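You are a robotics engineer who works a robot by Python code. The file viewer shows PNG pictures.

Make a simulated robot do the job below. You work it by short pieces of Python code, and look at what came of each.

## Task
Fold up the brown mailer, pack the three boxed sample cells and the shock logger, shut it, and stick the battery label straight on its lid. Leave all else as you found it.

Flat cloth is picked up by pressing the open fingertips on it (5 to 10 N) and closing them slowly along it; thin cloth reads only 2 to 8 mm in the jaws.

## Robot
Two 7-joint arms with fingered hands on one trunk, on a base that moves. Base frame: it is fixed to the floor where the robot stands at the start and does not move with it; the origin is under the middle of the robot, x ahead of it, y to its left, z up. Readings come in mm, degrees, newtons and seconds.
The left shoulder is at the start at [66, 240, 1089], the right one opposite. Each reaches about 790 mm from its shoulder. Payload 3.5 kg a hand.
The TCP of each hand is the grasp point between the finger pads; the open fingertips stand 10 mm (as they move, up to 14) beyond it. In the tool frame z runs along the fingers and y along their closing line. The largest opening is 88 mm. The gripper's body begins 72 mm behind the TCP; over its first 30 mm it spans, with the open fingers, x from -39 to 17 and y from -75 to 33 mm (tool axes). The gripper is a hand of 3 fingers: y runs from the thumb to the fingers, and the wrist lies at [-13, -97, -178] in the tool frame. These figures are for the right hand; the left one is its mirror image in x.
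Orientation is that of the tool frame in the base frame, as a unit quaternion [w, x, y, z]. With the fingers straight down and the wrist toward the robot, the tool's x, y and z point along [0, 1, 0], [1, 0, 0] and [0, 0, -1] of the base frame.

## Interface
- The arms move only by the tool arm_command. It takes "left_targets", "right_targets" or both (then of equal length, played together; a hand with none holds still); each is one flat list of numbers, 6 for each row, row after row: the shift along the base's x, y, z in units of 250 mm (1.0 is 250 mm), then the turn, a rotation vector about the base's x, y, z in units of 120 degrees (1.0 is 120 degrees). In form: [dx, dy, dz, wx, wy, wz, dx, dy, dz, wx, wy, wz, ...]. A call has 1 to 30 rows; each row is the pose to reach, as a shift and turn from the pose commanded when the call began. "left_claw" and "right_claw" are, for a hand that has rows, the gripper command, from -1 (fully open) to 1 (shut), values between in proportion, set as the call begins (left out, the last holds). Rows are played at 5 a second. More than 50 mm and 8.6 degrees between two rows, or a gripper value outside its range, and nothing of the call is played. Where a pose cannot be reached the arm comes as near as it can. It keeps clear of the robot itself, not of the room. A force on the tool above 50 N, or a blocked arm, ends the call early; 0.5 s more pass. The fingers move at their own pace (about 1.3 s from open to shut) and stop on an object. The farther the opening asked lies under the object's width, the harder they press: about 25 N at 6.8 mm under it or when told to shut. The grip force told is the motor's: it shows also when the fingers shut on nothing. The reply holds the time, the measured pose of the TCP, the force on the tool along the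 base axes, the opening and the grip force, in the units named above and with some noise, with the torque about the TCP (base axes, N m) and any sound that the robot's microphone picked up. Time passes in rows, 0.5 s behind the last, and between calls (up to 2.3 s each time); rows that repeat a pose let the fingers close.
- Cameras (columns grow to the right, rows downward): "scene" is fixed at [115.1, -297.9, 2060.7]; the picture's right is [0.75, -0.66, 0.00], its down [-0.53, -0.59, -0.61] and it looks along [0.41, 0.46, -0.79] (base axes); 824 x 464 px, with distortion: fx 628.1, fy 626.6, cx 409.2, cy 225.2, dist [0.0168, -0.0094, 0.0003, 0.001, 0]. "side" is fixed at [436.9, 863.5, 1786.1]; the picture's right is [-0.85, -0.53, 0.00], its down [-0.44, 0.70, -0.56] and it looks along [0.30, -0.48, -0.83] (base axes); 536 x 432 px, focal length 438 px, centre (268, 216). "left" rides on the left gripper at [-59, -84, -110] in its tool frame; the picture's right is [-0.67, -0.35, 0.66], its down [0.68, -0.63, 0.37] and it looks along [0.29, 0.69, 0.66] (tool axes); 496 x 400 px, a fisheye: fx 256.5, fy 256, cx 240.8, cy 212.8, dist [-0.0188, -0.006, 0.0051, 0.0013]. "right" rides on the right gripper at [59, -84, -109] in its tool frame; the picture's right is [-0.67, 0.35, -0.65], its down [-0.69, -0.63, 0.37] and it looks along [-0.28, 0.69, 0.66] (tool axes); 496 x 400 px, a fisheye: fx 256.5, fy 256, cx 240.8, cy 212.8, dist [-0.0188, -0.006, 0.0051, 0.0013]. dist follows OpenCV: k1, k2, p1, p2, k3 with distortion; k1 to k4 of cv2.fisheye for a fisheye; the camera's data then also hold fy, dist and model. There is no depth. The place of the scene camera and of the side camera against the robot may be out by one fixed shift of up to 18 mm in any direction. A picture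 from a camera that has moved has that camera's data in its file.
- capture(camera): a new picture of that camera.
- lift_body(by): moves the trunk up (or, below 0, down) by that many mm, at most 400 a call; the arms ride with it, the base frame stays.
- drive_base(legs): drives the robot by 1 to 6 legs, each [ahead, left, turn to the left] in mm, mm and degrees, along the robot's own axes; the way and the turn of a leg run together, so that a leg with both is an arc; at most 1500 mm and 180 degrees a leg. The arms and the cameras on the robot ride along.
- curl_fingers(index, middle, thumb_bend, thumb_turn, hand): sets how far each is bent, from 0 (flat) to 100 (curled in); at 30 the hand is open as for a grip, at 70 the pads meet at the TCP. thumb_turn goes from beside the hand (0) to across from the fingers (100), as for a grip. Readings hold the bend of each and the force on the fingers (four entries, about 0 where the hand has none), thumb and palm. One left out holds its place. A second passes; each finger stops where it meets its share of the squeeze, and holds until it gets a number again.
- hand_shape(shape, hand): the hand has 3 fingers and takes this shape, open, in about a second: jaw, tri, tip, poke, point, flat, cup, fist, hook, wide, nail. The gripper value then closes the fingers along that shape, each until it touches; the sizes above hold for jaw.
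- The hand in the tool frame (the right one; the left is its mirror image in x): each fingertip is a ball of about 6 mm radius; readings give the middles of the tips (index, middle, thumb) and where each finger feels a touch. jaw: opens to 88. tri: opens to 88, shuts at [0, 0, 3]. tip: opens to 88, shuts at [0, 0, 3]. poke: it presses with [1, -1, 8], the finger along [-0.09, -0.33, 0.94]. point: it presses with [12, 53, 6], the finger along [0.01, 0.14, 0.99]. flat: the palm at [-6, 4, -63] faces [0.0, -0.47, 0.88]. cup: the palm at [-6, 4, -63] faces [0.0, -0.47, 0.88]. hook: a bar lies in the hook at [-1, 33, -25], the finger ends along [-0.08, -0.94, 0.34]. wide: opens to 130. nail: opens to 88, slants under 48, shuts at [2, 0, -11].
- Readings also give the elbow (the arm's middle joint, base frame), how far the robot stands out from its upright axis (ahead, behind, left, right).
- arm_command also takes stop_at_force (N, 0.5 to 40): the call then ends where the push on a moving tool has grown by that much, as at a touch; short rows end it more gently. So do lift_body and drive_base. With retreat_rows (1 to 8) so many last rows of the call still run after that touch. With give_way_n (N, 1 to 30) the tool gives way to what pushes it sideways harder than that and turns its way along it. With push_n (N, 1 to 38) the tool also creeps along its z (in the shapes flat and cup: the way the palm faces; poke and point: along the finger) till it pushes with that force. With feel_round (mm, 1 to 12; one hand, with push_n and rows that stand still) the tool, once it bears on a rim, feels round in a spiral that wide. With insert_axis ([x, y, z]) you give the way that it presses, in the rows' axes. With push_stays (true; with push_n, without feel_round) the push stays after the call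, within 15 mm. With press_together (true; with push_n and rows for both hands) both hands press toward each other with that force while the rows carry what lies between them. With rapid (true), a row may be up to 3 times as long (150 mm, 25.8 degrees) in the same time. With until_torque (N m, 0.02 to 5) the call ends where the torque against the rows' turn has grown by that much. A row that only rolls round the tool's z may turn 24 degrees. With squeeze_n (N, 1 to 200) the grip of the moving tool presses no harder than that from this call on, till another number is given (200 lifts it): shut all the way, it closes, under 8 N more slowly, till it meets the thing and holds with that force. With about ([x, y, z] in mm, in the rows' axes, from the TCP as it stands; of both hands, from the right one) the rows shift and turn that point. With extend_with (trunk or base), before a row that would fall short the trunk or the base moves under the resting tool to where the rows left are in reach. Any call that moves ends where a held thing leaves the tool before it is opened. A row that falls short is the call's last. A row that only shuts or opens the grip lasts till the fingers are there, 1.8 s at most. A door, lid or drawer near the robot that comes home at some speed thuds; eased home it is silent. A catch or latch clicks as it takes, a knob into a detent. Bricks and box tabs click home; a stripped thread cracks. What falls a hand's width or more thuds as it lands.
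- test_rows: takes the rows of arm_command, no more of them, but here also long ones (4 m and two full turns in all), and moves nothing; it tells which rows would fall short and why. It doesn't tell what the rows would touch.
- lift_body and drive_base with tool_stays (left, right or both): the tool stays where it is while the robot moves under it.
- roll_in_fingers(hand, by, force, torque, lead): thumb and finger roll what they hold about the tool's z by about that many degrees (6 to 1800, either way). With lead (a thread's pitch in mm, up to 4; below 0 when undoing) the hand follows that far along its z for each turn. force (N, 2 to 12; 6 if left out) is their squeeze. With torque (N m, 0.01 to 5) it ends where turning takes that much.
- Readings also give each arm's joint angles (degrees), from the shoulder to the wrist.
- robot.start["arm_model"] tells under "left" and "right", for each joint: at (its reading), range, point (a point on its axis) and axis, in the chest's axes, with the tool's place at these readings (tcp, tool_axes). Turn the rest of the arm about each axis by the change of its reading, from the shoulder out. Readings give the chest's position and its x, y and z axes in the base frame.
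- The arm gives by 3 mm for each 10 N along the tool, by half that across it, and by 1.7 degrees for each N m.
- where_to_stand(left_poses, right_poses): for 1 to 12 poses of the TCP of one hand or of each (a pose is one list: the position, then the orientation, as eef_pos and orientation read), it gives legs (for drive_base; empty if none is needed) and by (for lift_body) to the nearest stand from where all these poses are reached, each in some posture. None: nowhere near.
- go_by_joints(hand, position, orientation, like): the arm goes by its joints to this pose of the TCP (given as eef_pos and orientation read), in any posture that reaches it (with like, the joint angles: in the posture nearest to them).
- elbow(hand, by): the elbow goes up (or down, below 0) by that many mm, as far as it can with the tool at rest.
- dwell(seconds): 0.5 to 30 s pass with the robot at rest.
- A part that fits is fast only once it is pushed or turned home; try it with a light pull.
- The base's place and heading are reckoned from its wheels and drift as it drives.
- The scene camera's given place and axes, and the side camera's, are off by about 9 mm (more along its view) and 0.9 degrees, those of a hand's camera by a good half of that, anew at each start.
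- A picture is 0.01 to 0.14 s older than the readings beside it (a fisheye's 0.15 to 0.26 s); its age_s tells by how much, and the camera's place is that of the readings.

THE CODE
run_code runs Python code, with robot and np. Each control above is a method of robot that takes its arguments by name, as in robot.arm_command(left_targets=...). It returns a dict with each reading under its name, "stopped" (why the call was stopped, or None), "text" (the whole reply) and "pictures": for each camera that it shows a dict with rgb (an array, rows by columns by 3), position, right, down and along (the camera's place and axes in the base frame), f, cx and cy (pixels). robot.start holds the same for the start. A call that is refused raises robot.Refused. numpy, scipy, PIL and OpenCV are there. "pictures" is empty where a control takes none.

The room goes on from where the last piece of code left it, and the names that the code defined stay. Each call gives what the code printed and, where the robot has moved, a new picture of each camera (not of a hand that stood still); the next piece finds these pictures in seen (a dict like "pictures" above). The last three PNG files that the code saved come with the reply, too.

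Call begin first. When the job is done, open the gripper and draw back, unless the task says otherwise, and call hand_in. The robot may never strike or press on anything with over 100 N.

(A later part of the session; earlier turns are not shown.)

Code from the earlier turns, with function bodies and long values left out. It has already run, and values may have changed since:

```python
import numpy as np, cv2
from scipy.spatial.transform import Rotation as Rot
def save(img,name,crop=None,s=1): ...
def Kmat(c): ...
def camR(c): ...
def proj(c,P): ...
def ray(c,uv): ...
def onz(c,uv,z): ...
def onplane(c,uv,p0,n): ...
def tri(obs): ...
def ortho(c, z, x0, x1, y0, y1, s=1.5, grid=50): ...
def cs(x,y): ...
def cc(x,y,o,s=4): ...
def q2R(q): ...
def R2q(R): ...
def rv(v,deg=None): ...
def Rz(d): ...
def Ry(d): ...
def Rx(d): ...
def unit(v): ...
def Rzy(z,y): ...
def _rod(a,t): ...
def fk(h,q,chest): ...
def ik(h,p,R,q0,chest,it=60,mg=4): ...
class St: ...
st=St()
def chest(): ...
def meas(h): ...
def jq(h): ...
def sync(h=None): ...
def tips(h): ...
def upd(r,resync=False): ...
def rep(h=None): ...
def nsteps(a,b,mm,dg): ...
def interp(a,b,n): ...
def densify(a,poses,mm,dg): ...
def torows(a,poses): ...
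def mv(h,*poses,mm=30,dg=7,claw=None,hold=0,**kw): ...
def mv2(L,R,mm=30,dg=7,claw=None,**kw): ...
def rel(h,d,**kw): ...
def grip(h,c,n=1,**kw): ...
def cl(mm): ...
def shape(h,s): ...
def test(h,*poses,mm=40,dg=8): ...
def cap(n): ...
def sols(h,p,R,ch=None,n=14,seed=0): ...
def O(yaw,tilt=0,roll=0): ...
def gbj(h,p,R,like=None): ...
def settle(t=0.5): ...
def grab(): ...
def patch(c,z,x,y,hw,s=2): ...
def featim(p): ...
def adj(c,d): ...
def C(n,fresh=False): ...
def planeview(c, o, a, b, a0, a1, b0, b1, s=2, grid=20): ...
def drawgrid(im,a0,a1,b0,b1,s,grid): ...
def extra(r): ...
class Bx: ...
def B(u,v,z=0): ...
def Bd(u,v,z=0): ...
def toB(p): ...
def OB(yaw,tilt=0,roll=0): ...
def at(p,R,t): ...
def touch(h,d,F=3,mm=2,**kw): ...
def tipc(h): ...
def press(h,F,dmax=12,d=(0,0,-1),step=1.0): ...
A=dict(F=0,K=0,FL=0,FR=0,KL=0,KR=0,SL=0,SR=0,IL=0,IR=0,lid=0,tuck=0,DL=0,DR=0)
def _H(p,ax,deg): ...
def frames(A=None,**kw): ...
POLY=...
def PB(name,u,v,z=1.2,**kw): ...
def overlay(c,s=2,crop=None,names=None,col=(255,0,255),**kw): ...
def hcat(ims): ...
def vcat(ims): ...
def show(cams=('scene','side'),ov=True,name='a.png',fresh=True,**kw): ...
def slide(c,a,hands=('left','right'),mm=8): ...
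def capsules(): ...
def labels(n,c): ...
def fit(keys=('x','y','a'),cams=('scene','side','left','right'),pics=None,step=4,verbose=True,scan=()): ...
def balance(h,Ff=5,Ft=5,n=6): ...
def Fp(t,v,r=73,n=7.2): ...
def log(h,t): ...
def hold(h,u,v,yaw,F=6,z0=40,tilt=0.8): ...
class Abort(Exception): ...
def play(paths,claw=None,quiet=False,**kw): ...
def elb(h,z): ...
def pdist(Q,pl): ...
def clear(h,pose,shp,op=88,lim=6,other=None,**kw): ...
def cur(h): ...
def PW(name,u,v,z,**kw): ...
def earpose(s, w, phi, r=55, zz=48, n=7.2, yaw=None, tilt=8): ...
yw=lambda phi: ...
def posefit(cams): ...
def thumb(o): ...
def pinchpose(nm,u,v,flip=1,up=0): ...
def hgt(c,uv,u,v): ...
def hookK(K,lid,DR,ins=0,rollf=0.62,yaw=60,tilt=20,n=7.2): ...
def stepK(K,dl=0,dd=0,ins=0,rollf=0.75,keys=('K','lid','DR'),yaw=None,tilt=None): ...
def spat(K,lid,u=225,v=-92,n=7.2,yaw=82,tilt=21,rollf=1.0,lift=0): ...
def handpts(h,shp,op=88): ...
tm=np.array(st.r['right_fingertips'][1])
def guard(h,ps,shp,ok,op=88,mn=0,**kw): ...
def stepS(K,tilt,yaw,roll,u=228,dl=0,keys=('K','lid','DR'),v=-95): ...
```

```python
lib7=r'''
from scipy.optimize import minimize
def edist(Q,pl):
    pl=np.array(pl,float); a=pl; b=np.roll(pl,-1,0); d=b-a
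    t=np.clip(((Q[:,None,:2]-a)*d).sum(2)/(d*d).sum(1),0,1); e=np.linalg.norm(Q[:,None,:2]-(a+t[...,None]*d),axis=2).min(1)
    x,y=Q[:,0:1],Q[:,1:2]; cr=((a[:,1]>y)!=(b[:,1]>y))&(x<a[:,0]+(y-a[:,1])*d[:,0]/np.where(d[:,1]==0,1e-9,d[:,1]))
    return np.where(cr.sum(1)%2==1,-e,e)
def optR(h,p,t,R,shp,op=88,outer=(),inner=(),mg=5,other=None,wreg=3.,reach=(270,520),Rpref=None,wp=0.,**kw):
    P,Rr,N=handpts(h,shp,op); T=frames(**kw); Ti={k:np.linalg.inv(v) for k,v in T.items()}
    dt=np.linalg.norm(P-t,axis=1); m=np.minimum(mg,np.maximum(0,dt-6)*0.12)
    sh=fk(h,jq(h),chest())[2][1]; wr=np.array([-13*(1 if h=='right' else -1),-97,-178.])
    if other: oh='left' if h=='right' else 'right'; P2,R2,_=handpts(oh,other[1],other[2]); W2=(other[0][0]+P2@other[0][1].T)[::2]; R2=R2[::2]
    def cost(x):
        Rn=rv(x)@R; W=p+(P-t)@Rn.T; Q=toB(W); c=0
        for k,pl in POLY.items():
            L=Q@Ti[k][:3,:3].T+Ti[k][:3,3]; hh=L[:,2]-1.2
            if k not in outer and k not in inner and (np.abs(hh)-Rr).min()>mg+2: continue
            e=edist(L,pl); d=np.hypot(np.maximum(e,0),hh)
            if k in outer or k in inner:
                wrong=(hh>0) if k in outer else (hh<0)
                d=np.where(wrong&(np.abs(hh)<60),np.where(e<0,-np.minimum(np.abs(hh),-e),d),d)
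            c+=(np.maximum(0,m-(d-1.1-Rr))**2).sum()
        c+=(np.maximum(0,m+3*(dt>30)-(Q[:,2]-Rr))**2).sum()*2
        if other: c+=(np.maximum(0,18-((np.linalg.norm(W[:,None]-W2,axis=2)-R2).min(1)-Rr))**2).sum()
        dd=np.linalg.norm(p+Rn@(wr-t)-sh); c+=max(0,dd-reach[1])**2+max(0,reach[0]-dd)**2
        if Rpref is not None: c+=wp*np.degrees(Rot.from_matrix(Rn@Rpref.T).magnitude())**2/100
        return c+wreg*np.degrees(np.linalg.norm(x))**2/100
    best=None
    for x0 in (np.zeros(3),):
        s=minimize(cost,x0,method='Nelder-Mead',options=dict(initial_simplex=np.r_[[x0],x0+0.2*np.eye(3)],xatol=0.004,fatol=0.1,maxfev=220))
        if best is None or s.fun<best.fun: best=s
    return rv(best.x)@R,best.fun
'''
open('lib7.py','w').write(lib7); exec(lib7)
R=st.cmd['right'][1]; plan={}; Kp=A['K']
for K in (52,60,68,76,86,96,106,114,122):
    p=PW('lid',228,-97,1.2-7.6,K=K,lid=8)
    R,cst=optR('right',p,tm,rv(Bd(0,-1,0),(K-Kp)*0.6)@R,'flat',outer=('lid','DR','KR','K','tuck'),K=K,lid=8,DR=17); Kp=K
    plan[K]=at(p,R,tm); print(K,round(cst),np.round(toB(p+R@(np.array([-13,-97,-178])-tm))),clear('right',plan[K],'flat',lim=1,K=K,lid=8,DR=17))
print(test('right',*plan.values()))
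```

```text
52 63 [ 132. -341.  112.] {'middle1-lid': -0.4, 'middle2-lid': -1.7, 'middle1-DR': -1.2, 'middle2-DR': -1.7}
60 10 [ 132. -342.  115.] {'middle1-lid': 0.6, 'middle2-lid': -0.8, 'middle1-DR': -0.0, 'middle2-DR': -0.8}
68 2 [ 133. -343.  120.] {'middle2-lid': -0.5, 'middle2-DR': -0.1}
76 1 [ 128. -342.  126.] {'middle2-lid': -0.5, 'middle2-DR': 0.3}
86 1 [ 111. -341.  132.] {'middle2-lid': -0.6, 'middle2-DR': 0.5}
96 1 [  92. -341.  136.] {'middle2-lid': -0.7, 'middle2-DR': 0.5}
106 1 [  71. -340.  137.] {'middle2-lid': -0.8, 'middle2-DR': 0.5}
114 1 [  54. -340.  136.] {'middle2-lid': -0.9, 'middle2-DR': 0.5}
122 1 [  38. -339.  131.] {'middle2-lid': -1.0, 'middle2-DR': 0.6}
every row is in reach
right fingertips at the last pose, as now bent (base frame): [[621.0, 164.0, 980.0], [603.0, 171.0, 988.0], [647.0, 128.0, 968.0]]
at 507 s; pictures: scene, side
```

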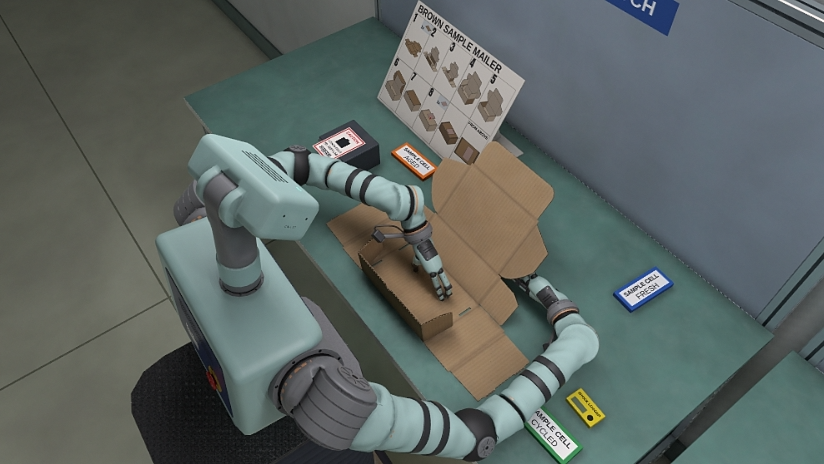

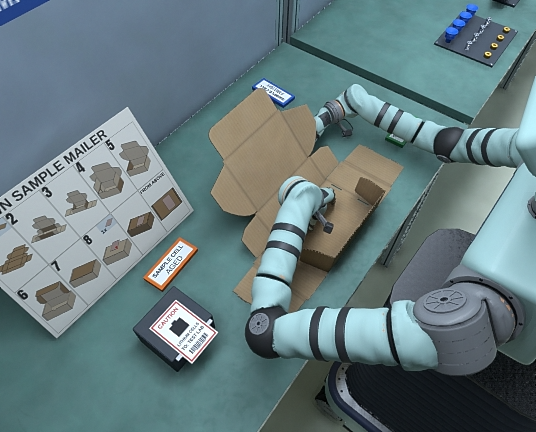

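```python
def rstat(): print('  ',st.r['right_finger forces'],st.r['right_contact_force'],st.r['left_finger forces'],st.r['left_contact_force'],np.round(jq('right')),np.round(st.r['right_elbow']))
print(clear('left',meas('left'),'jaw',lim=12,K=79,lid=10))
for K in (52,60,68,76):
    mv('right',plan[K],mm=6,dg=3); rstat()
A['K']=76; fit(('x','y','a','K','lid','DR'),step=2)
for K in (68,60,52):
    mv('right',plan[K],mm=6,dg=3); rstat()
A['K']=52; fit(('x','y','a','K','lid','DR'),step=2)
```

```text
{'index1-base': 10.0, 'index2-base': -0.5, 'middle2-base': -0.5, 'thumb1-base': 11.2, 'thumb2-base': -2.3, 'index2-table': 1.8, 'middle2-table': 1.8, 'thumb2-table': 0.0}
   [0.1, 1.6, 0.0, 0.1, 0.0, 0.0] [2.0, -0.9, -1.4] [0.1, 6.1, 0.1, 0.0, 9.2, 0.0] [0.2, 0.7, 15.1] [  41.   23.    1.   68.  131.  -82. -131.] [432. -53. 941.]
   [0.1, 1.5, 0.0, 0.0, 0.0, 0.1] [1.8, -0.9, -2.1] [0.0, 5.2, 0.0, 0.0, 9.9, 0.1] [-0.4, 1.2, 15.0] [  42.   21.    4.   68.  136.  -89. -142.] [436. -47. 939.]
   [0.0, 1.2, 0.0, 0.1, 0.0, 0.1] [0.7, 0.0, -0.8] [0.0, 5.4, 0.0, 0.1, 9.5, 0.1] [0.2, 1.3, 15.2] [  42.   20.    5.   69.  140.  -94. -146.] [437. -43. 942.]
   [0.0, 1.7, 0.0, 0.0, 0.0, 0.1] [2.0, -0.7, 0.5] [0.0, 5.9, 0.0, 0.0, 9.3, 0.0] [-0.2, 1.7, 15.0] [  41.   19.    8.   72.  143. -101. -148.] [434. -36. 935.]
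fit {'x': 617.0, 'y': 266.0, 'a': -4.7, 'K': 79.0, 'lid': 7.8, 'DR': 19.5}
   [0.1, 0.9, 0.1, 0.1, 0.0, 0.1] [1.3, -0.3, 0.3] [0.0, 5.9, 0.1, 0.1, 9.3, 0.0] [0.0, 1.9, 15.0] [  42.   19.    7.   69.  139.  -96. -145.] [437. -39. 939.]
   [0.1, 0.8, 0.1, 0.0, 0.0, 0.0] [1.0, -1.1, 0.1] [0.0, 5.6, 0.0, 0.0, 9.4, 0.0] [1.0, 2.2, 15.1] [  42.   19.    7.   68.  134.  -91. -141.] [436. -38. 935.]
   [0.0, 0.5, 0.1, 0.0, 0.0, 0.1] [0.1, 0.1, 0.1] [0.1, 5.8, 0.0, 0.1, 9.0, 0.0] [0.6, 1.6, 14.5] [  42.   21.    4.   68.  129.  -84. -129.] [435. -44. 937.]
fit {'x': 617.0, 'y': 268.0, 'a': -4.7, 'K': 53.9, 'lid': 3.6, 'DR': 18.8}
at 524 s; pictures: scene, right, side
```

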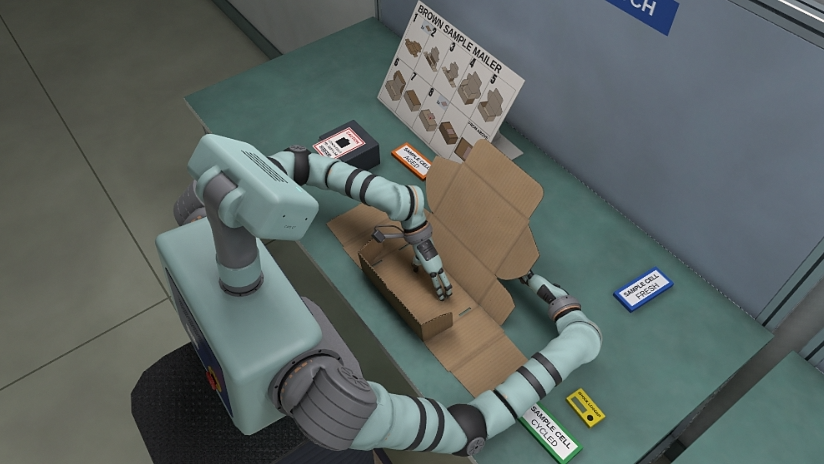

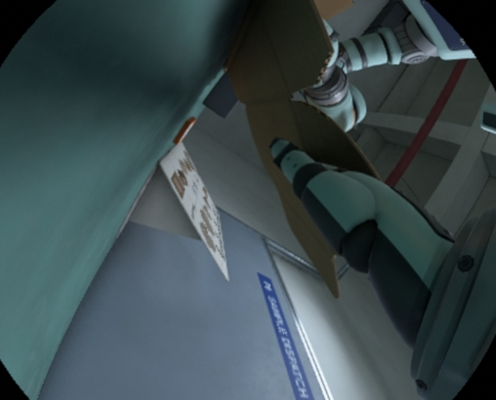

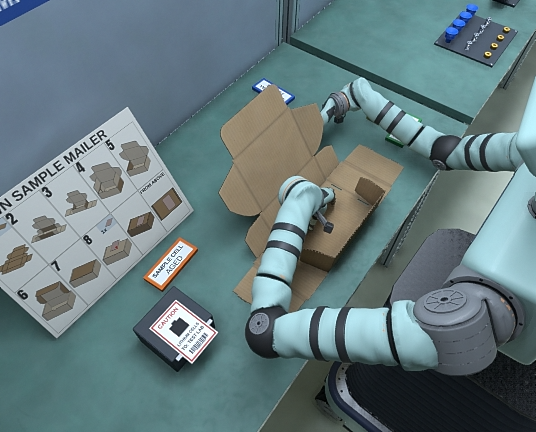

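```python
elb('right',1030); rstat()
hp=(B(5,232,11),OB(-20,0.8)); print(clear('left',hp,'jaw',lim=12,K=124,lid=10))
mv('left',(st.cmd['left'][0]+[0,0,45],None),(B(10,20,130),OB(-80)),(B(5,200,130),OB(-45)),(B(5,232,90),OB(-20)))
hold('left',5,232,-20,8); rep('left')
fit(('x','y','a','K','lid'),step=2)
R=st.cmd['right'][1]; plan={}; Kp=A['K']
for K in (62,76,88,98,108,116,122,127):
    p=PW('lid',228,-97,1.2-7.6,K=K-2,lid=8)
    R,cst=optR('right',p,tm,rv(Bd(0,-1,0),(K-Kp)*0.6)@R,'flat',outer=('lid','DR','KR','K','tuck'),K=K-2,lid=8,DR=17); Kp=K
    plan[K]=at(p,R,tm); print(K,round(cst),end='; ')
print(test('right',*plan.values()))
```

```text
right elbow [522.5, 121.7, 1030.8] []
   [0.1, 0.3, 0.1, 0.1, 0.1, 0.0] [-0.5, -1.2, -0.2] [0.0, 5.3, 0.0, 0.0, 9.6, 0.0] [0.6, 0.4, 15.3] [  76.  -11.   96.   69.   91. -159. -108.] [ 522.  122. 1031.]
{'index2-SL': 5.5, 'index1-PL': 11.0, 'index2-PL': 1.0, 'middle2-PL': 10.9, 'index1-IL': 10.9, 'index2-IL': 0.4, 'middle2-IL': 0.4, 'thumb2-IL': 0.0, 'index2-table': 2.7, 'middle2-table': 2.7, 'thumb2-table': 2.3}
left hold [0.0, 8.0, 0.0, 0.0, 6.5, 0.0] [-1.1, 2.9, 14.2]
left p [641.5, 501.9, 870.1] err [0.6 3.1 3.5] 0.6 F [-1.1, 2.9, 14.2] open 78.7 g 0.0 ff [0.0, 8.0, 0.0, 0.0, 6.5, 0.0] q [29, 81, -43, 137, 54, -65, 74] el [423, 806, 1105]
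fit {'x': 615.8, 'y': 272.5, 'a': -6.8, 'K': 55.4, 'lid': 2.9}
62 20; 76 7; 88 4; 98 4; 108 4; 116 4; 122 4; 127 4; every row is in reach
right fingertips at the last pose, as now bent (base frame): [[609.0, 170.0, 976.0], [591.0, 177.0, 984.0], [641.0, 137.0, 975.0]]
at 543 s; pictures: scene, left, side
```

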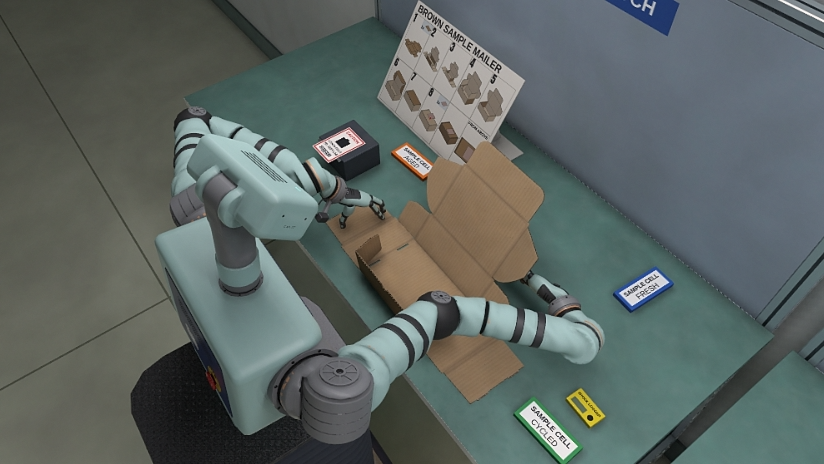

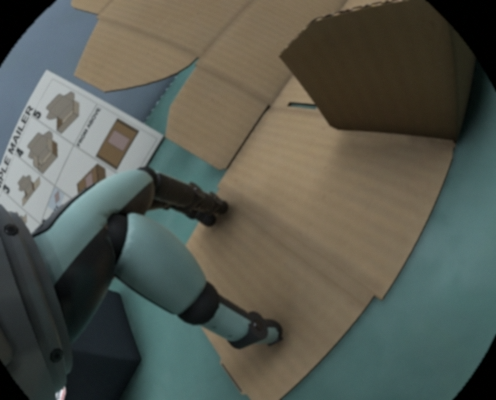

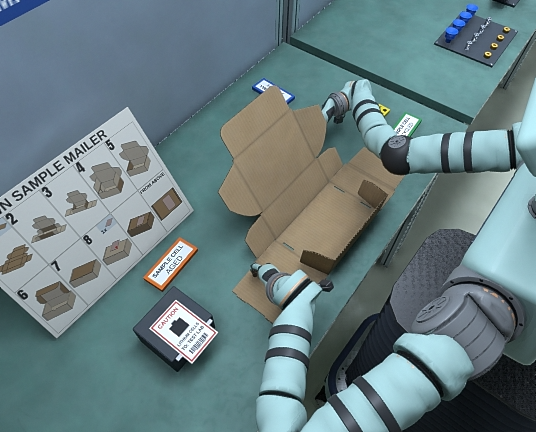

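```python
for d in [(4,-30,0),(0,-30,8),(0,-30,20),(-10,-20,40),(-20,0,50),(-30,0,50)]:
    rel('right',Bd(*d),mm=15); print(np.round(toB(st.r['right_elbow'])),np.round(jq('right')),st.r['right_contact_force'])
A['K']=48; fit(('x','y','a','K','lid','DR','F','FR'),step=2)
p=PW('lid',228,-97,1.2-7.6,K=76,lid=8)
for q,pts in sols('right',*plan[76],n=16): print(np.round(q).astype(int),np.round(toB(pts[3])))
```

```text
[ -68. -190.  169.] [  75.   -6.   94.   65.   95. -162. -104.] [-0.6, -0.7, -0.8]
[ -67. -219.  154.] [  70.   -2.   85.   63.  105. -162.  -98.] [0.3, 0.2, 0.1]
[ -71. -245.  145.] [  66.    3.   76.   62.  113. -158.  -94.] [-0.8, 0.4, -0.3]
[ -81. -269.  132.] [  62.    7.   62.   67.  124. -152.  -87.] [0.3, 0.6, 0.0]
[-102. -301.  112.] [  54.   13.   45.   77.  129. -135.  -86.] [-0.5, 0.1, -0.5]
[-103. -315.  111.] [  53.   16.   40.   87.  133. -131.  -76.] [-1.1, 0.3, -0.9]
fit {'x': 613.0, 'y': 274.0, 'a': -7.2, 'K': 46.1, 'lid': 1.8, 'DR': 16.9, 'F': 81.8, 'FR': 80.1}
[  46   12   18   66  140 -113 -141] [-124. -300.   80.]
[ 45  31 -12  66 -74  90 -33] [-127. -378.  106.]
[ 44  23   0  66 -91  99 -32] [-128. -346.   89.]
[ 48  39 -27  66 -55  83 -38] [-122. -406.  133.]
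[ 54  47 -46  67 -34  78 -47] [-113. -428.  170.]
[  46   10   22   66  138 -118 -138] [-122. -289.   80.]
[  74   55  -87   67 -131  -81  156] [ -84. -432.  251.]
[  84   54 -107   67   16   87  -80] [ -69. -418.  284.]
[ 45  31 -13  66 -73  90 -34] [-127. -379.  107.]
[  59   -6   59   67  136 -160 -110] [ -97. -206.  112.]
[  45   13   16   66 -113  112  -35] [-124. -304.   80.]
[  49    4   34   66  134 -129 -131] [-116. -259.   84.]
at 554 s; pictures: scene, right, side
```

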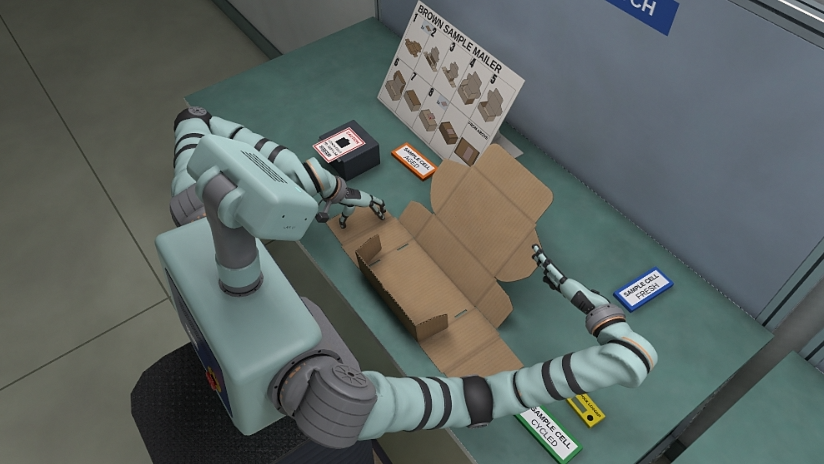

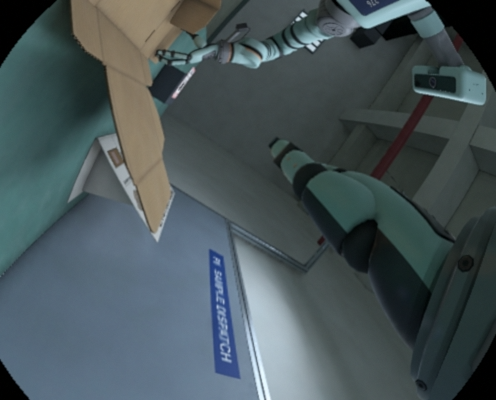

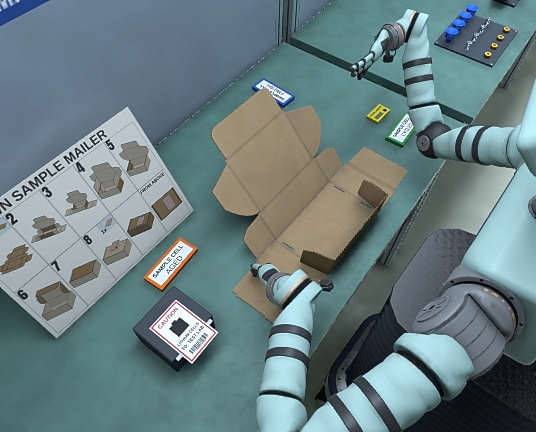

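```python
p,R=meas('right'); tw=tips('right')[1]; print(toB(tw),np.round(toB(p)))
mv('right',at(B(70,-300,290),plan[76][1],tm),mm=20); rep('right')
p,R=meas('right'); cands=sols('right',p,R,n=16)
for q,pts in cands: print(np.round(q).astype(int),np.round(toB(pts[3])))
```

```text
[ 118.71309429 -207.49972875  290.29907877] [ 180. -269.  263.]
  >> ['right hand out of reach, approached as far as the arm can: row 5 (row 5: joint 5 at its end (1 is at the shoulder); short by 14.0 mm and 5.0 degrees)']
  FELL SHORT right [ 7.6 11.1 -4.7]
['right hand out of reach, approached as far as the arm can: row 5 (row 5: joint 5 at its end (1 is at the shoulder); short by 14.0 mm and 5.0 degrees)']
left p [641.4, 500.7, 870.2] err [0.5 1.9 3.6] 0.5 F [0.5, 2.0, 13.4] open 77.1 g 0.0 ff [0.0, 8.4, 0.0, 0.0, 5.6, 0.1] q [29, 81, -43, 137, 54, -65, 74] el [425, 807, 1103]
right p [723.7, -75.8, 1148.8] err [0. 0. 0.] 0.0 F [0.4, -0.6, -0.9] open 0.0 g 0.0 ff [0.1, 0.0, 0.0, 0.0, 0.0, 0.0] q [51, 30, 38, 72, 164, -139, -96] el [457, -98, 994]
Traceback (most recent call last):
  File "code55", line 3, in <module>
    mv('right',at(B(70,-300,290),plan[76][1],tm),mm=20); rep('right')
    ~~^^^^^^^^^^^^^^^^^^^^^^^^^^^^^^^^^^^^^^^^^^^^^^^^^
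  File "code23", line 9, in play
    print(extra(r)); rep(); raise Abort(str(r['stopped']))
                            ^^^^^^^^^^^^^^^^^^^^^^^^^^^^^^
Abort: None
at 557 s; pictures: scene, right, side
```

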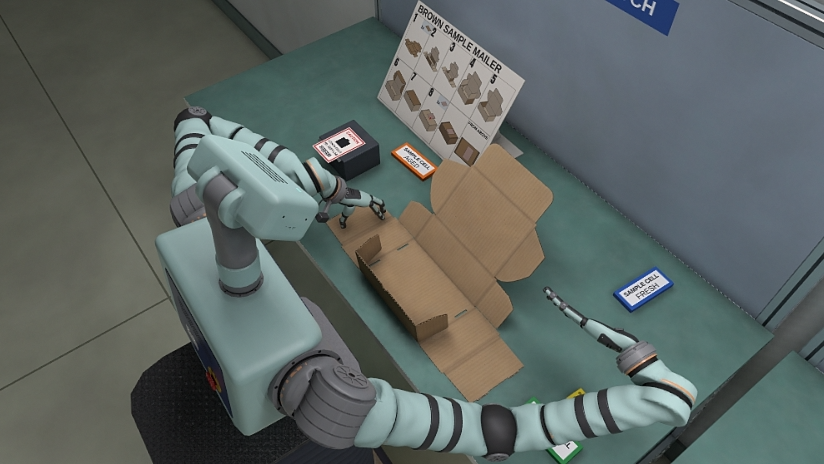

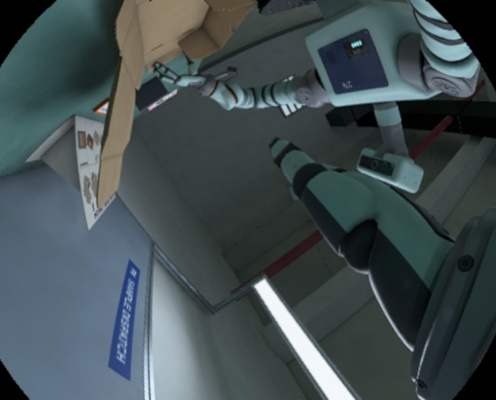

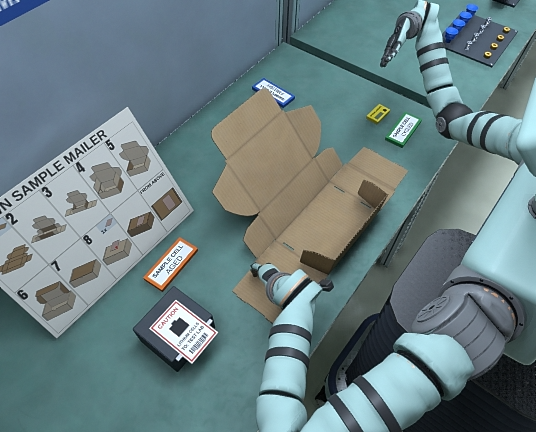

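```python
def jpath(h,q1,shp=None):
    q0=jq(h); out=[]; P,Rr,N=handpts(h,shp or st.r[h+'_shape'],st.r[h+'_opening']); worst=999; zmin=999
    for f in np.linspace(0,1,15):
        p,R,pts,_=fk(h,q0+(q1-q0)*f,chest()); c_=clear(h,(p,R),shp or st.r[h+'_shape'],lim=400,other=cur('left' if h=='right' else 'right'))
        k=min(c_,key=c_.get); out.append((k,c_[k],int(pts[3][2])))
    return min(out,key=lambda t:t[1]),min(o[2] for o in out)
tgt=at(B(90,-270,280),plan[62][1],tm); best=None
for q,pts in sols('right',*tgt,n=20):
    if q[4]<0 and q[5]>0 and abs(q[6])<120 and pts[3][2]>1020: print(np.round(q).astype(int),np.round(toB(pts[3])),jpath('right',q))
```

```text
[ 42  72 -22  77 -36  84 -19] [-196. -524.  231.] (('palm-base', 99, 994), 994)
[ 45  75 -31  78 -29  83 -23] [-197. -529.  251.] (('palm-base', 99, 994), 994)
[ 44  75 -29  78 -30  83 -23] [-197. -528.  248.] (('palm-base', 99, 994), 994)
[ 46  77 -34  78 -26  82 -25] [-197. -530.  257.] (('palm-base', 99, 994), 994)
[ 42  73 -24  77 -34  83 -20] [-197. -525.  236.] (('palm-base', 99, 994), 994)
at 557 s; pictures: none, as the robot has not moved
```

```python
gbj('right',*tgt,like=[44,75,-29,78,-30,83,-23]); settle(); rep('right'); tm=np.array(st.r['right_fingertips'][1]); print(tm)
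fit(('x','y','a','K','lid'),step=2)
R=plan[62][1]; plan={}; Kp=60
for K in (50,60,74,86,96,106,114,120,125):
    p=PW('lid',228,-97,1.2-7.6,K=K,lid=8)
    R,cst=optR('right',p,tm,rv(Bd(0,-1,0),(K-Kp)*0.6)@R,'flat',outer=('lid','DR','KR','K','tuck'),K=K,lid=8,DR=17); Kp=K
    plan[K]=at(p,R,tm); print(K,round(cst),end='; ')
R=plan[50][1]
ap=[at(B(170,-240,170),R,tm),at(B(178,-215,105),R,tm),at(PW('lid',228,-205,-13,K=46,lid=2),R,tm),at(PW('lid',228,-97,-13,K=46,lid=2),R,tm)]
for ps in ap: print(clear('right',ps,'flat',lim=8))
print(test('right',*ap,*plan.values()))
```

```text
right p [730.4, -69.7, 1127.9] err [0. 0. 0.] 0.0 F [0.4, 0.7, -1.0] open 0.0 g 0.0 ff [0.0, 0.1, 0.0, 0.0, 0.1, 0.0] q [45, 77, -32, 78, -27, 83, -25] el [351, -226, 1120]
[ -9.7  88.6 -17.1]
fit {'x': 613.5, 'y': 274.2, 'a': -7.2, 'K': 46.1, 'lid': 1.8}
50 3; 60 0; 74 0; 86 0; 96 0; 106 0; 114 0; 120 0; 125 0; {}
{'cam-table': -6.3}
{'cam-table': -8.6}
{'middle1-lid': 7.2, 'middle2-lid': 6.7, 'middle1-DR': 7.2, 'middle2-DR': 6.7, 'cam-table': -8.6}
every row is in reach
right fingertips at the last pose, as now bent (base frame): [[602.0, 172.0, 973.0], [588.0, 181.0, 986.0], [622.0, 134.0, 957.0]]
at 567 s; pictures: scene, right, side
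```

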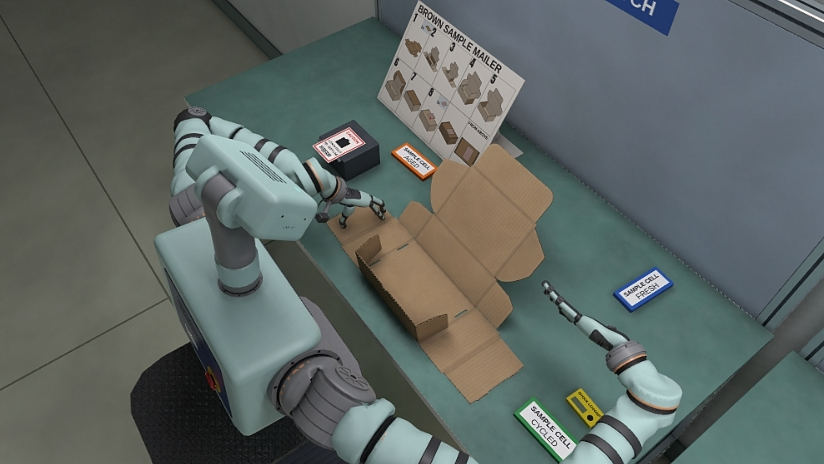

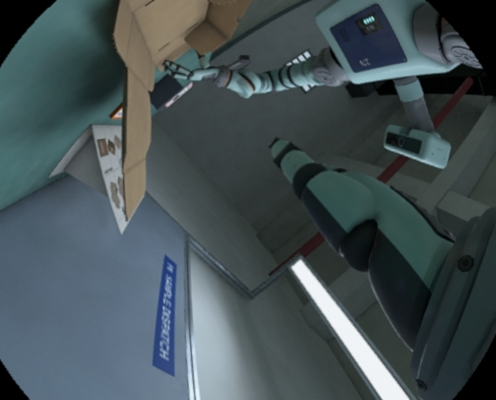

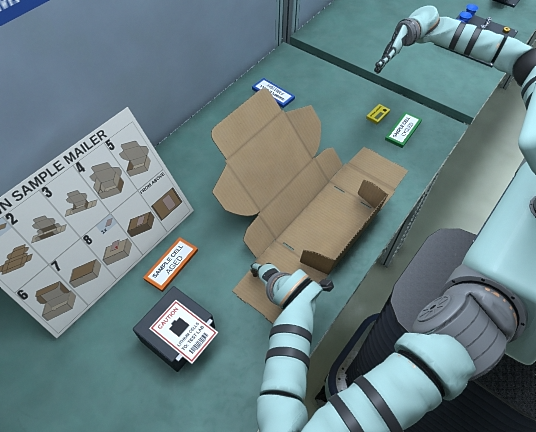

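```python
ap=[at(B(170,-240,200),R,tm),at(PW('lid',280,-205,-14,K=46,lid=2),R,tm),at(PW('lid',280,-97,-14,K=46,lid=2),R,tm),at(PW('lid',262,-97,-7.6,K=50,lid=5),R,tm)]
for ps in ap: print(clear('right',ps,'flat',lim=30).get('cam-table'),clear('right',ps,'flat',lim=3))
mv('right',*ap[:2],mm=20); mv('right',*ap[2:],mm=10); rstat()
for K in (60,74,86,96,106,114,120):
    mv('right',plan[K],mm=6,dg=3); rstat()
    if np.linalg.norm(st.r['right_contact_force'])>6: break
A.update(K=K,lid=8); fit(('x','y','a','K','lid'),step=2); show(('scene','side'))
```

```text
None {}
29.4 {}
29.4 {}
None {'index1-lid': 1.7, 'index2-lid': -3.5, 'middle2-lid': 2.7, 'palm-DR': -2.9, 'index1-DR': -1.3, 'index2-DR': -2.8, 'middle0-DR': -8.0, 'middle1-DR': -6.0, 'middle2-DR': 1.3}
   [0.0, 0.2, 0.0, 0.0, 0.0, 0.1] [-0.3, 0.5, -0.7] [0.0, 8.9, 0.0, 0.0, 5.3, 0.0] [-0.4, 1.1, 14.1] [ 54.  45. -43.  64. -36.  59. -19.] [ 453. -129. 1032.]
   [0.1, 0.7, 0.0, 0.0, 0.0, 0.0] [1.0, 0.1, -0.2] [0.0, 9.7, 0.0, 0.0, 4.5, 0.0] [-2.1, 2.9, 13.9] [ 47.  47. -39.  74. -35.  58. -26.] [ 424. -142. 1011.]
   [0.0, 1.1, 0.1, 0.1, 0.1, 0.0] [0.4, 0.5, -1.1] [0.1, 9.7, 0.1, 0.1, 4.2, 0.1] [-1.4, 1.0, 14.9] [ 42.  50. -35.  83. -36.  57. -32.] [ 404. -155. 1006.]
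   [0.0, 1.1, 0.0, 0.0, 0.0, 0.0] [1.7, 0.5, -1.2] [0.0, 9.2, 0.0, 0.0, 3.9, 0.0] [-1.6, 1.6, 12.1] [ 37.  51. -31.  91. -36.  56. -38.] [ 380. -164.  997.]
   [0.0, 1.1, 0.0, 0.0, 0.0, 0.1] [0.9, -0.7, 0.5] [0.0, 7.8, 0.0, 0.1, 5.5, 0.0] [-0.9, 0.3, 12.5] [ 33.  52. -29.  96. -37.  55. -42.] [ 361. -170.  994.]
   [0.0, 1.1, 0.0, 0.0, 0.0, 0.0] [0.5, 0.4, 0.6] [0.2, 10.2, 0.0, 0.0, 3.6, 0.0] [-0.7, 0.7, 13.9] [ 28.  52. -26. 101. -38.  56. -48.] [ 343. -172.  984.]
   [0.0, 1.0, 0.0, 0.1, 0.0, 0.0] [1.1, -0.2, 1.1] [0.0, 7.1, 0.1, 0.1, 5.7, 0.1] [1.0, 0.2, 13.7] [ 24.  52. -25. 104. -39.  57. -54.] [ 324. -174.  975.]
   [0.0, 0.9, 0.0, 0.0, 0.0, 0.0] [1.6, 0.1, -0.7] [0.0, 9.4, 0.0, 0.0, 4.4, 0.1] [-0.5, 0.7, 14.4] [ 22.  52. -24. 106. -40.  58. -58.] [ 317. -174.  972.]
fit {'x': 609.3, 'y': 272.8, 'a': -8.3, 'K': 120.4, 'lid': 3.5}
at 589 s; pictures: scene, right, side, a.png
```

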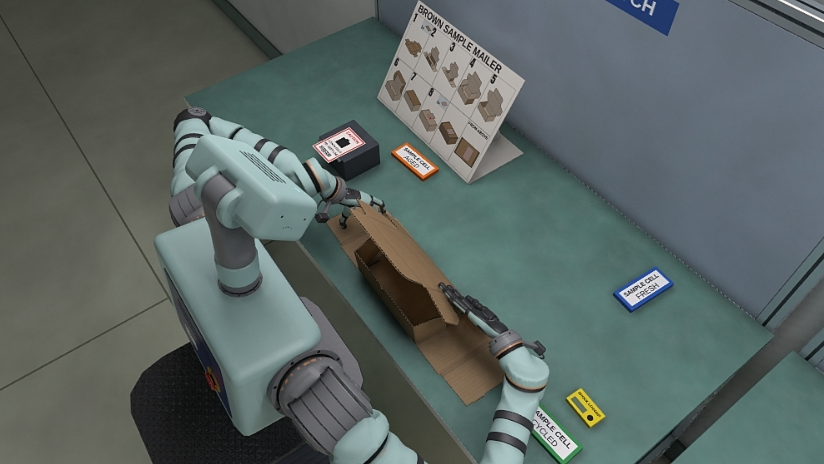

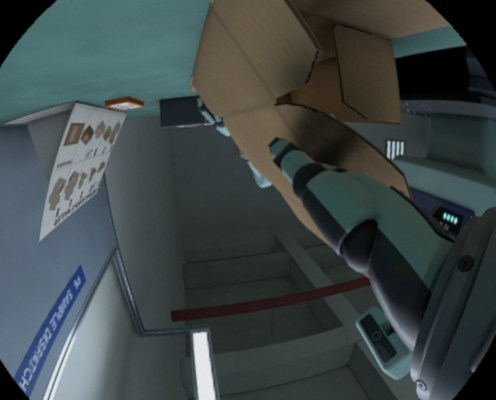

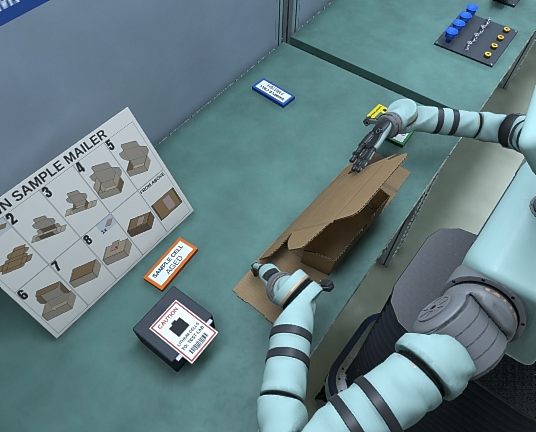

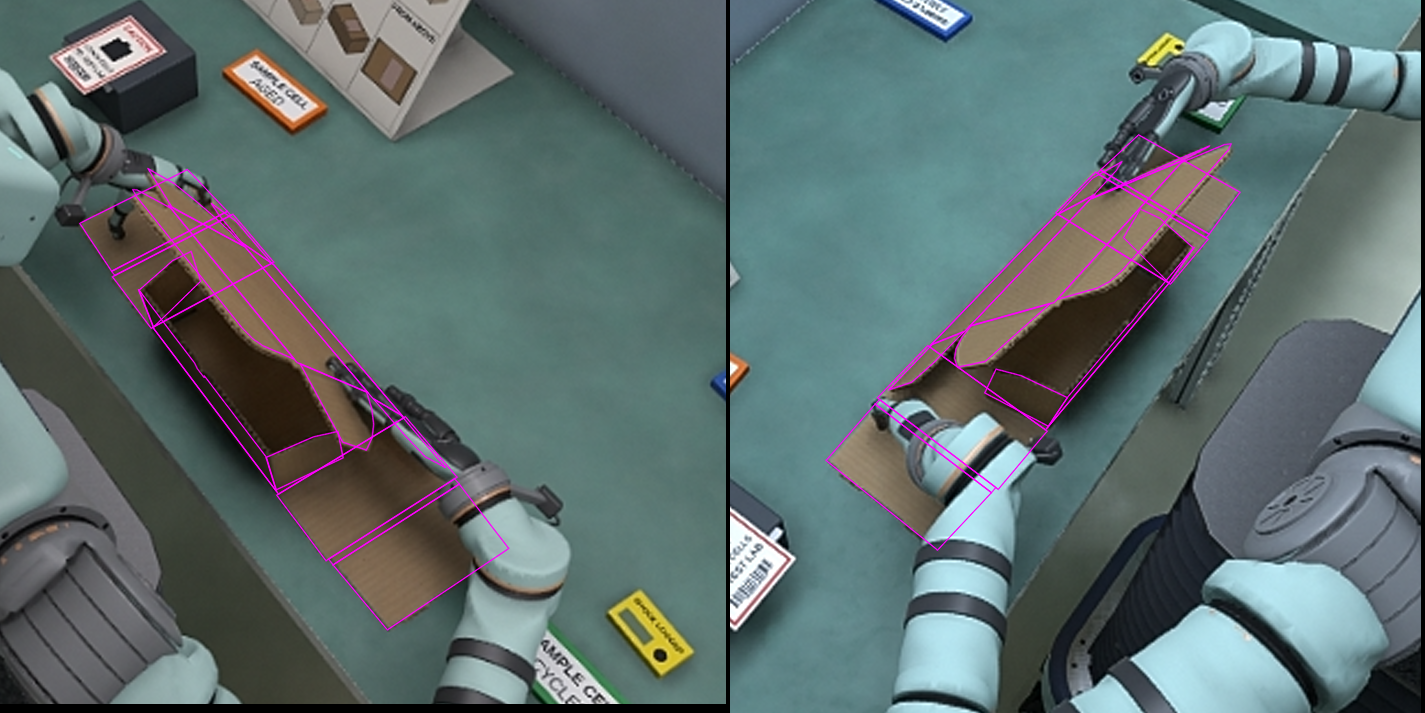

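```python
for K in (114,106,96,86,74):
    mv('right',plan[K],mm=6,dg=3); print(K,end=''); rstat()
A.update(K=85,lid=2); fit(('x','y','a','K','lid','F','DR'),step=2)
```

```text
114   [0.0, 0.5, 0.0, 0.1, 0.0, 0.0] [0.8, -0.1, 0.2] [0.1, 8.8, 0.0, 0.0, 4.5, 0.0] [-0.8, 0.8, 13.4] [ 24.  52. -25. 104. -39.  57. -54.] [ 323. -172.  977.]
106   [0.1, 0.2, 0.1, 0.0, 0.0, 0.1] [-0.1, -0.6, 0.3] [0.0, 8.5, 0.0, 0.0, 4.8, 0.0] [-0.5, 0.7, 13.1] [ 28.  52. -26. 101. -38.  56. -48.] [ 340. -173.  982.]
96   [0.0, 0.1, 0.0, 0.0, 0.1, 0.0] [-1.1, -0.4, 0.5] [0.0, 9.1, 0.0, 0.0, 4.1, 0.0] [-1.5, 0.5, 13.4] [ 33.  52. -28.  96. -37.  56. -42.] [ 361. -169.  992.]
86   [0.1, 0.0, 0.0, 0.1, 0.0, 0.0] [-0.5, -0.3, -0.5] [0.1, 8.8, 0.0, 0.0, 4.4, 0.0] [-0.8, -0.4, 12.5] [ 37.  51. -31.  91. -36.  56. -37.] [ 378. -165.  999.]
74   [0.0, 0.1, 0.1, 0.0, 0.0, 0.1] [0.3, -0.2, -0.2] [0.1, 7.7, 0.0, 0.0, 6.0, 0.0] [0.8, -0.9, 14.0] [ 42.  49. -34.  83. -36.  58. -32.] [ 400. -157. 1004.]
fit {'x': 609.0, 'y': 272.2, 'a': -8.2, 'K': 92.9, 'lid': 1.6, 'F': 84.0, 'DR': 17.2}
at 599 s; pictures: scene, right, side
```

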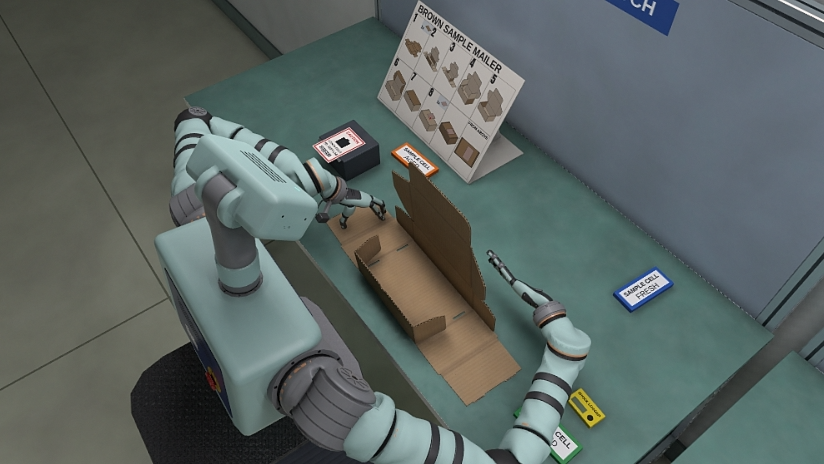

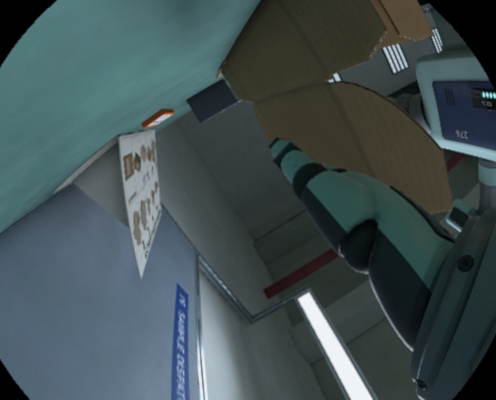

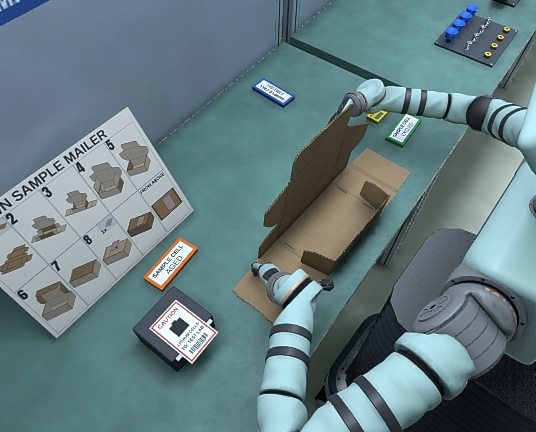

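```python
p,R=st.cmd['right']; mv('right',(p+Bd(0,-110,30),None),at(B(70,-290,270),plan[62][1],tm),mm=20); rep('right')
tgt=(B(-20,-300,230),OB(60,10)); cs_=[]
for q,pts in sols('right',*tgt,n=20):
    if q[4]>0 and q[5]<0 and pts[3][2]>1080: cs_.append(q); print(np.round(q).astype(int),np.round(toB(pts[3])),jpath('right',q))
```

```text
Traceback (most recent call last):
  File "code60", line 2, in <module>
    p,R=st.cmd['right']; mv('right',(p+Bd(0,-110,30),None),at(B(70,-290,270),plan[62][1],tm),mm=20); rep('right')
                                                                             ~~~~^^^^
KeyError: 62
at 599 s; pictures: none, as the robot has not moved
```

```python
p,R=st.cmd['right']; mv('right',(p+Bd(0,-110,30),None),at(B(70,-290,270),R,tm),mm=20); rep('right')
tgt=(B(-20,-300,230),OB(60,10)); cs_=[]
for q,pts in sols('right',*tgt,n=20):
    if q[4]>0 and q[5]<0 and pts[3][2]>1080: cs_.append(q); print(np.round(q).astype(int),np.round(toB(pts[3])),jpath('right',q))
```

```text
right p [699.0, -88.3, 1129.4] err [-0.4  2.3  0. ] 0.4 F [0.0, -0.2, 0.6] open 0.0 g 0.0 ff [0.1, 0.1, 0.0, 0.0, 0.0, 0.0] q [32, 78, -19, 83, -27, 82, -33] el [312, -232, 1103]
[ 12  80  23 127 137 -86   8] [-278. -564.  253.] (('middle2-DR', 76.3, 1113), 1102)
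[ 76 119 -64 130 154 -50 -29] [-327. -545.  414.] (('middle2-DR', 76.2, 1275), 1102)
[  9  84  23 127 138 -82   5] [-285. -567.  268.] (('middle2-DR', 76.2, 1129), 1102)
at 605 s; pictures: scene, right, side
```

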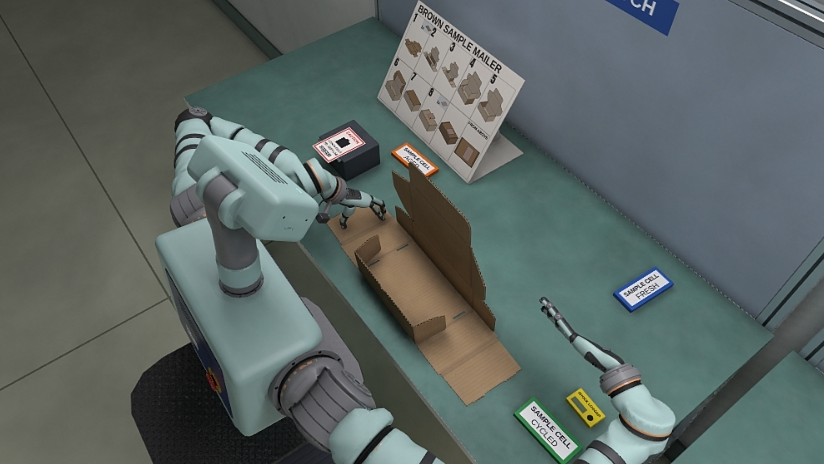

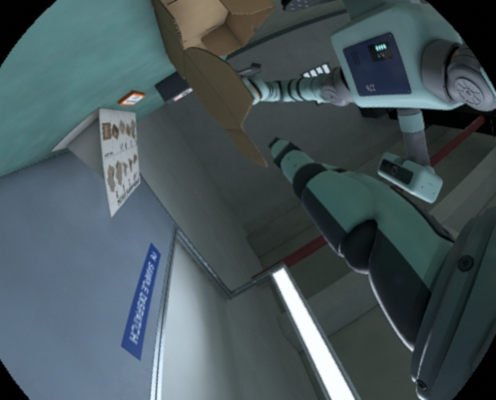

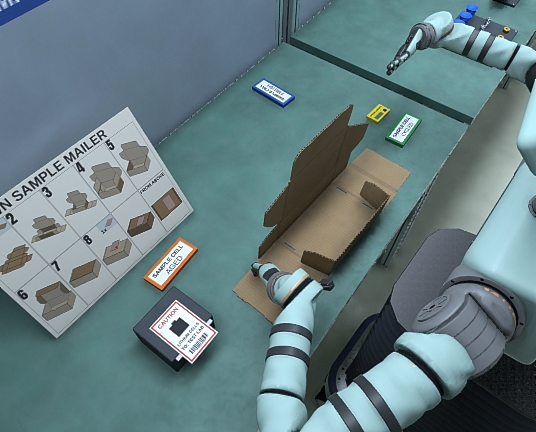

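```python
tgt=(B(-10,-290,200),OB(70,10)); print(test('right',tgt))
mv('right',tgt,mm=25); shape('right','point'); rep('right'); tp=np.array([12.5,55,-1.])
fit(('x','y','a','K','lid','F','DR'),step=2)
Rl=OB(52,18)
def lidpush(K,n=7.4,u=205,v=-50): return at(PW('lid',u,v,1.2+n,K=K,lid=0),Rl,tp)
pp_=[at(B(10,-150,150),Rl,tp),lidpush(A['K']+4,20),lidpush(80),lidpush(66)]
for ps,K in zip(pp_,(93,93,80,66)): print(clear('right',ps,'point',K=K,lid=0))
print(test('right',*pp_))
```

```text
every row is in reach
right fingertips at the last pose, as now bent (base frame): [[585.0, 59.0, 1097.0], [605.0, 56.0, 1089.0], [547.0, 38.0, 1109.0]]
right p [557.1, -12.8, 1061.7] err [-0.7  0.6  0.7] 0.4 F [-0.4, -0.2, -0.3] open 0.0 g 0.1 ff [0.0, 0.1, 0.0, 0.0, 0.0, 0.0] q [-1, 147, -13, 122, 13, 50, 58] el [279, -121, 1394]
fit {'x': 608.8, 'y': 272.8, 'a': -8.2, 'K': 92.9, 'lid': 1.6, 'F': 94.1, 'DR': 15.8}
{}
{}
{'index1-lid': 4.1, 'index2-lid': 0.2}
{'index1-lid': 4.7, 'index2-lid': -0.8}
every row is in reach
right fingertips at the last pose, as now bent (base frame): [[720.0, 202.0, 979.0], [684.0, 142.0, 1010.0], [697.0, 184.0, 995.0]]
at 614 s; pictures: scene, right, side
```

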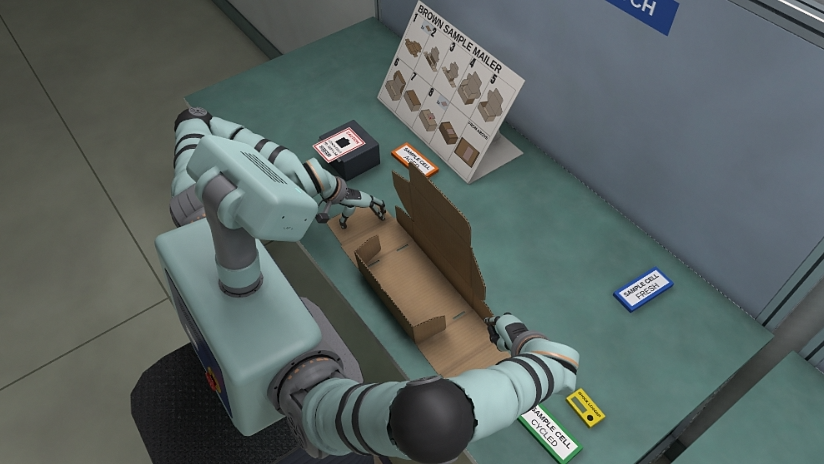

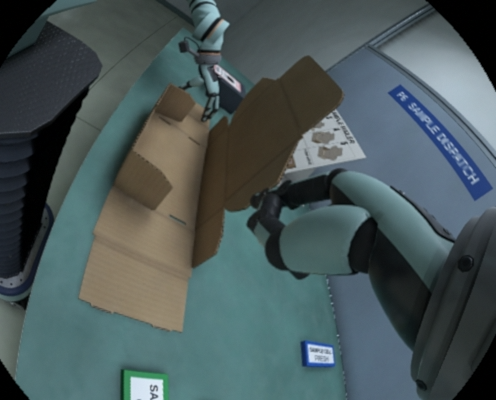

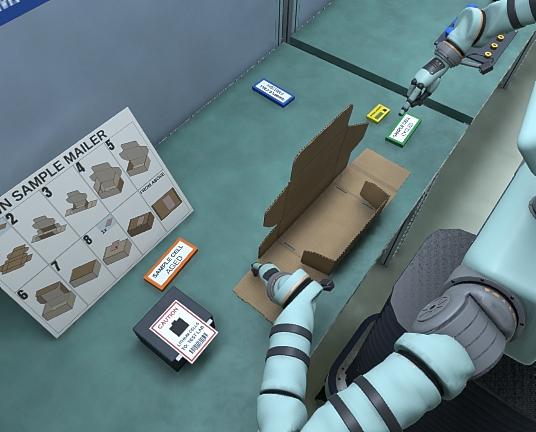

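```python
A['F']=84
mv('right',*pp_[:2],mm=15); rep('right')
for Kt in (70,64,58,52):
    mv('right',lidpush(80),lidpush(Kt),mm=6); f=st.r['right_finger forces'][0]
    mv('right',lidpush(80),lidpush(95,14),mm=8); robot.dwell(seconds=1)
    A['K']=88; fit(('K','lid'),step=2); print(Kt,f)
    if A['K']<88.5: break
mv('right',at(B(0,-150,150),Rl,tp),(B(0,-280,170),OB(75,0)),mm=20); rep('right')
fit(('x','y','a','K','lid','DR'),step=2); show(('right','side'))
```

```text
right p [614.3, 173.2, 971.5] err [1.2 0.8 1.6] 0.3 F [-0.2, -0.7, 0.3] open 0.0 g 0.0 ff [0.0, 0.0, 0.0, 0.1, 0.0, 0.0] q [-65, 146, 61, 130, 15, -25, 106] el [409, -146, 1275]
  >> ['right hand out of reach, approached as far as the arm can: row 5 (row 5: joint 1, 2 at its end (1 is at the shoulder); short by 7.0 mm and 0.0 degrees)']
  FELL SHORT right [-49.6   7.6   6.5]
['right hand out of reach, approached as far as the arm can: row 5 (row 5: joint 1, 2 at its end (1 is at the shoulder); short by 7.0 mm and 0.0 degrees)']
left p [641.7, 499.0, 870.9] err [ 0.3 -0.8  0.9] 0.4 F [0.4, -0.5, 12.9] open 77.2 g 0.0 ff [0.1, 7.4, 0.1, 0.0, 5.7, 0.0] q [30, 81, -43, 137, 55, -66, 74] el [427, 804, 1104]
right p [635.2, 169.7, 974.5] err [0. 0. 0.] 0.0 F [-0.8, -0.3, 0.4] open 0.0 g 0.0 ff [0.1, 0.0, 0.0, 0.0, 0.0, 0.0] q [-64, 147, 61, 126, 18, -20, 102] el [413, -143, 1274]
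Traceback (most recent call last):
  File "code63", line 5, in <module>
    mv('right',lidpush(80),lidpush(Kt),mm=6); f=st.r['right_finger forces'][0]
    ~~^^^^^^^^^^^^^^^^^^^^^^^^^^^^^^^^^^^^^^
  File "code23", line 9, in play
    print(extra(r)); rep(); raise Abort(str(r['stopped']))
                            ^^^^^^^^^^^^^^^^^^^^^^^^^^^^^^
Abort: None
at 621 s; pictures: scene, right, side
```

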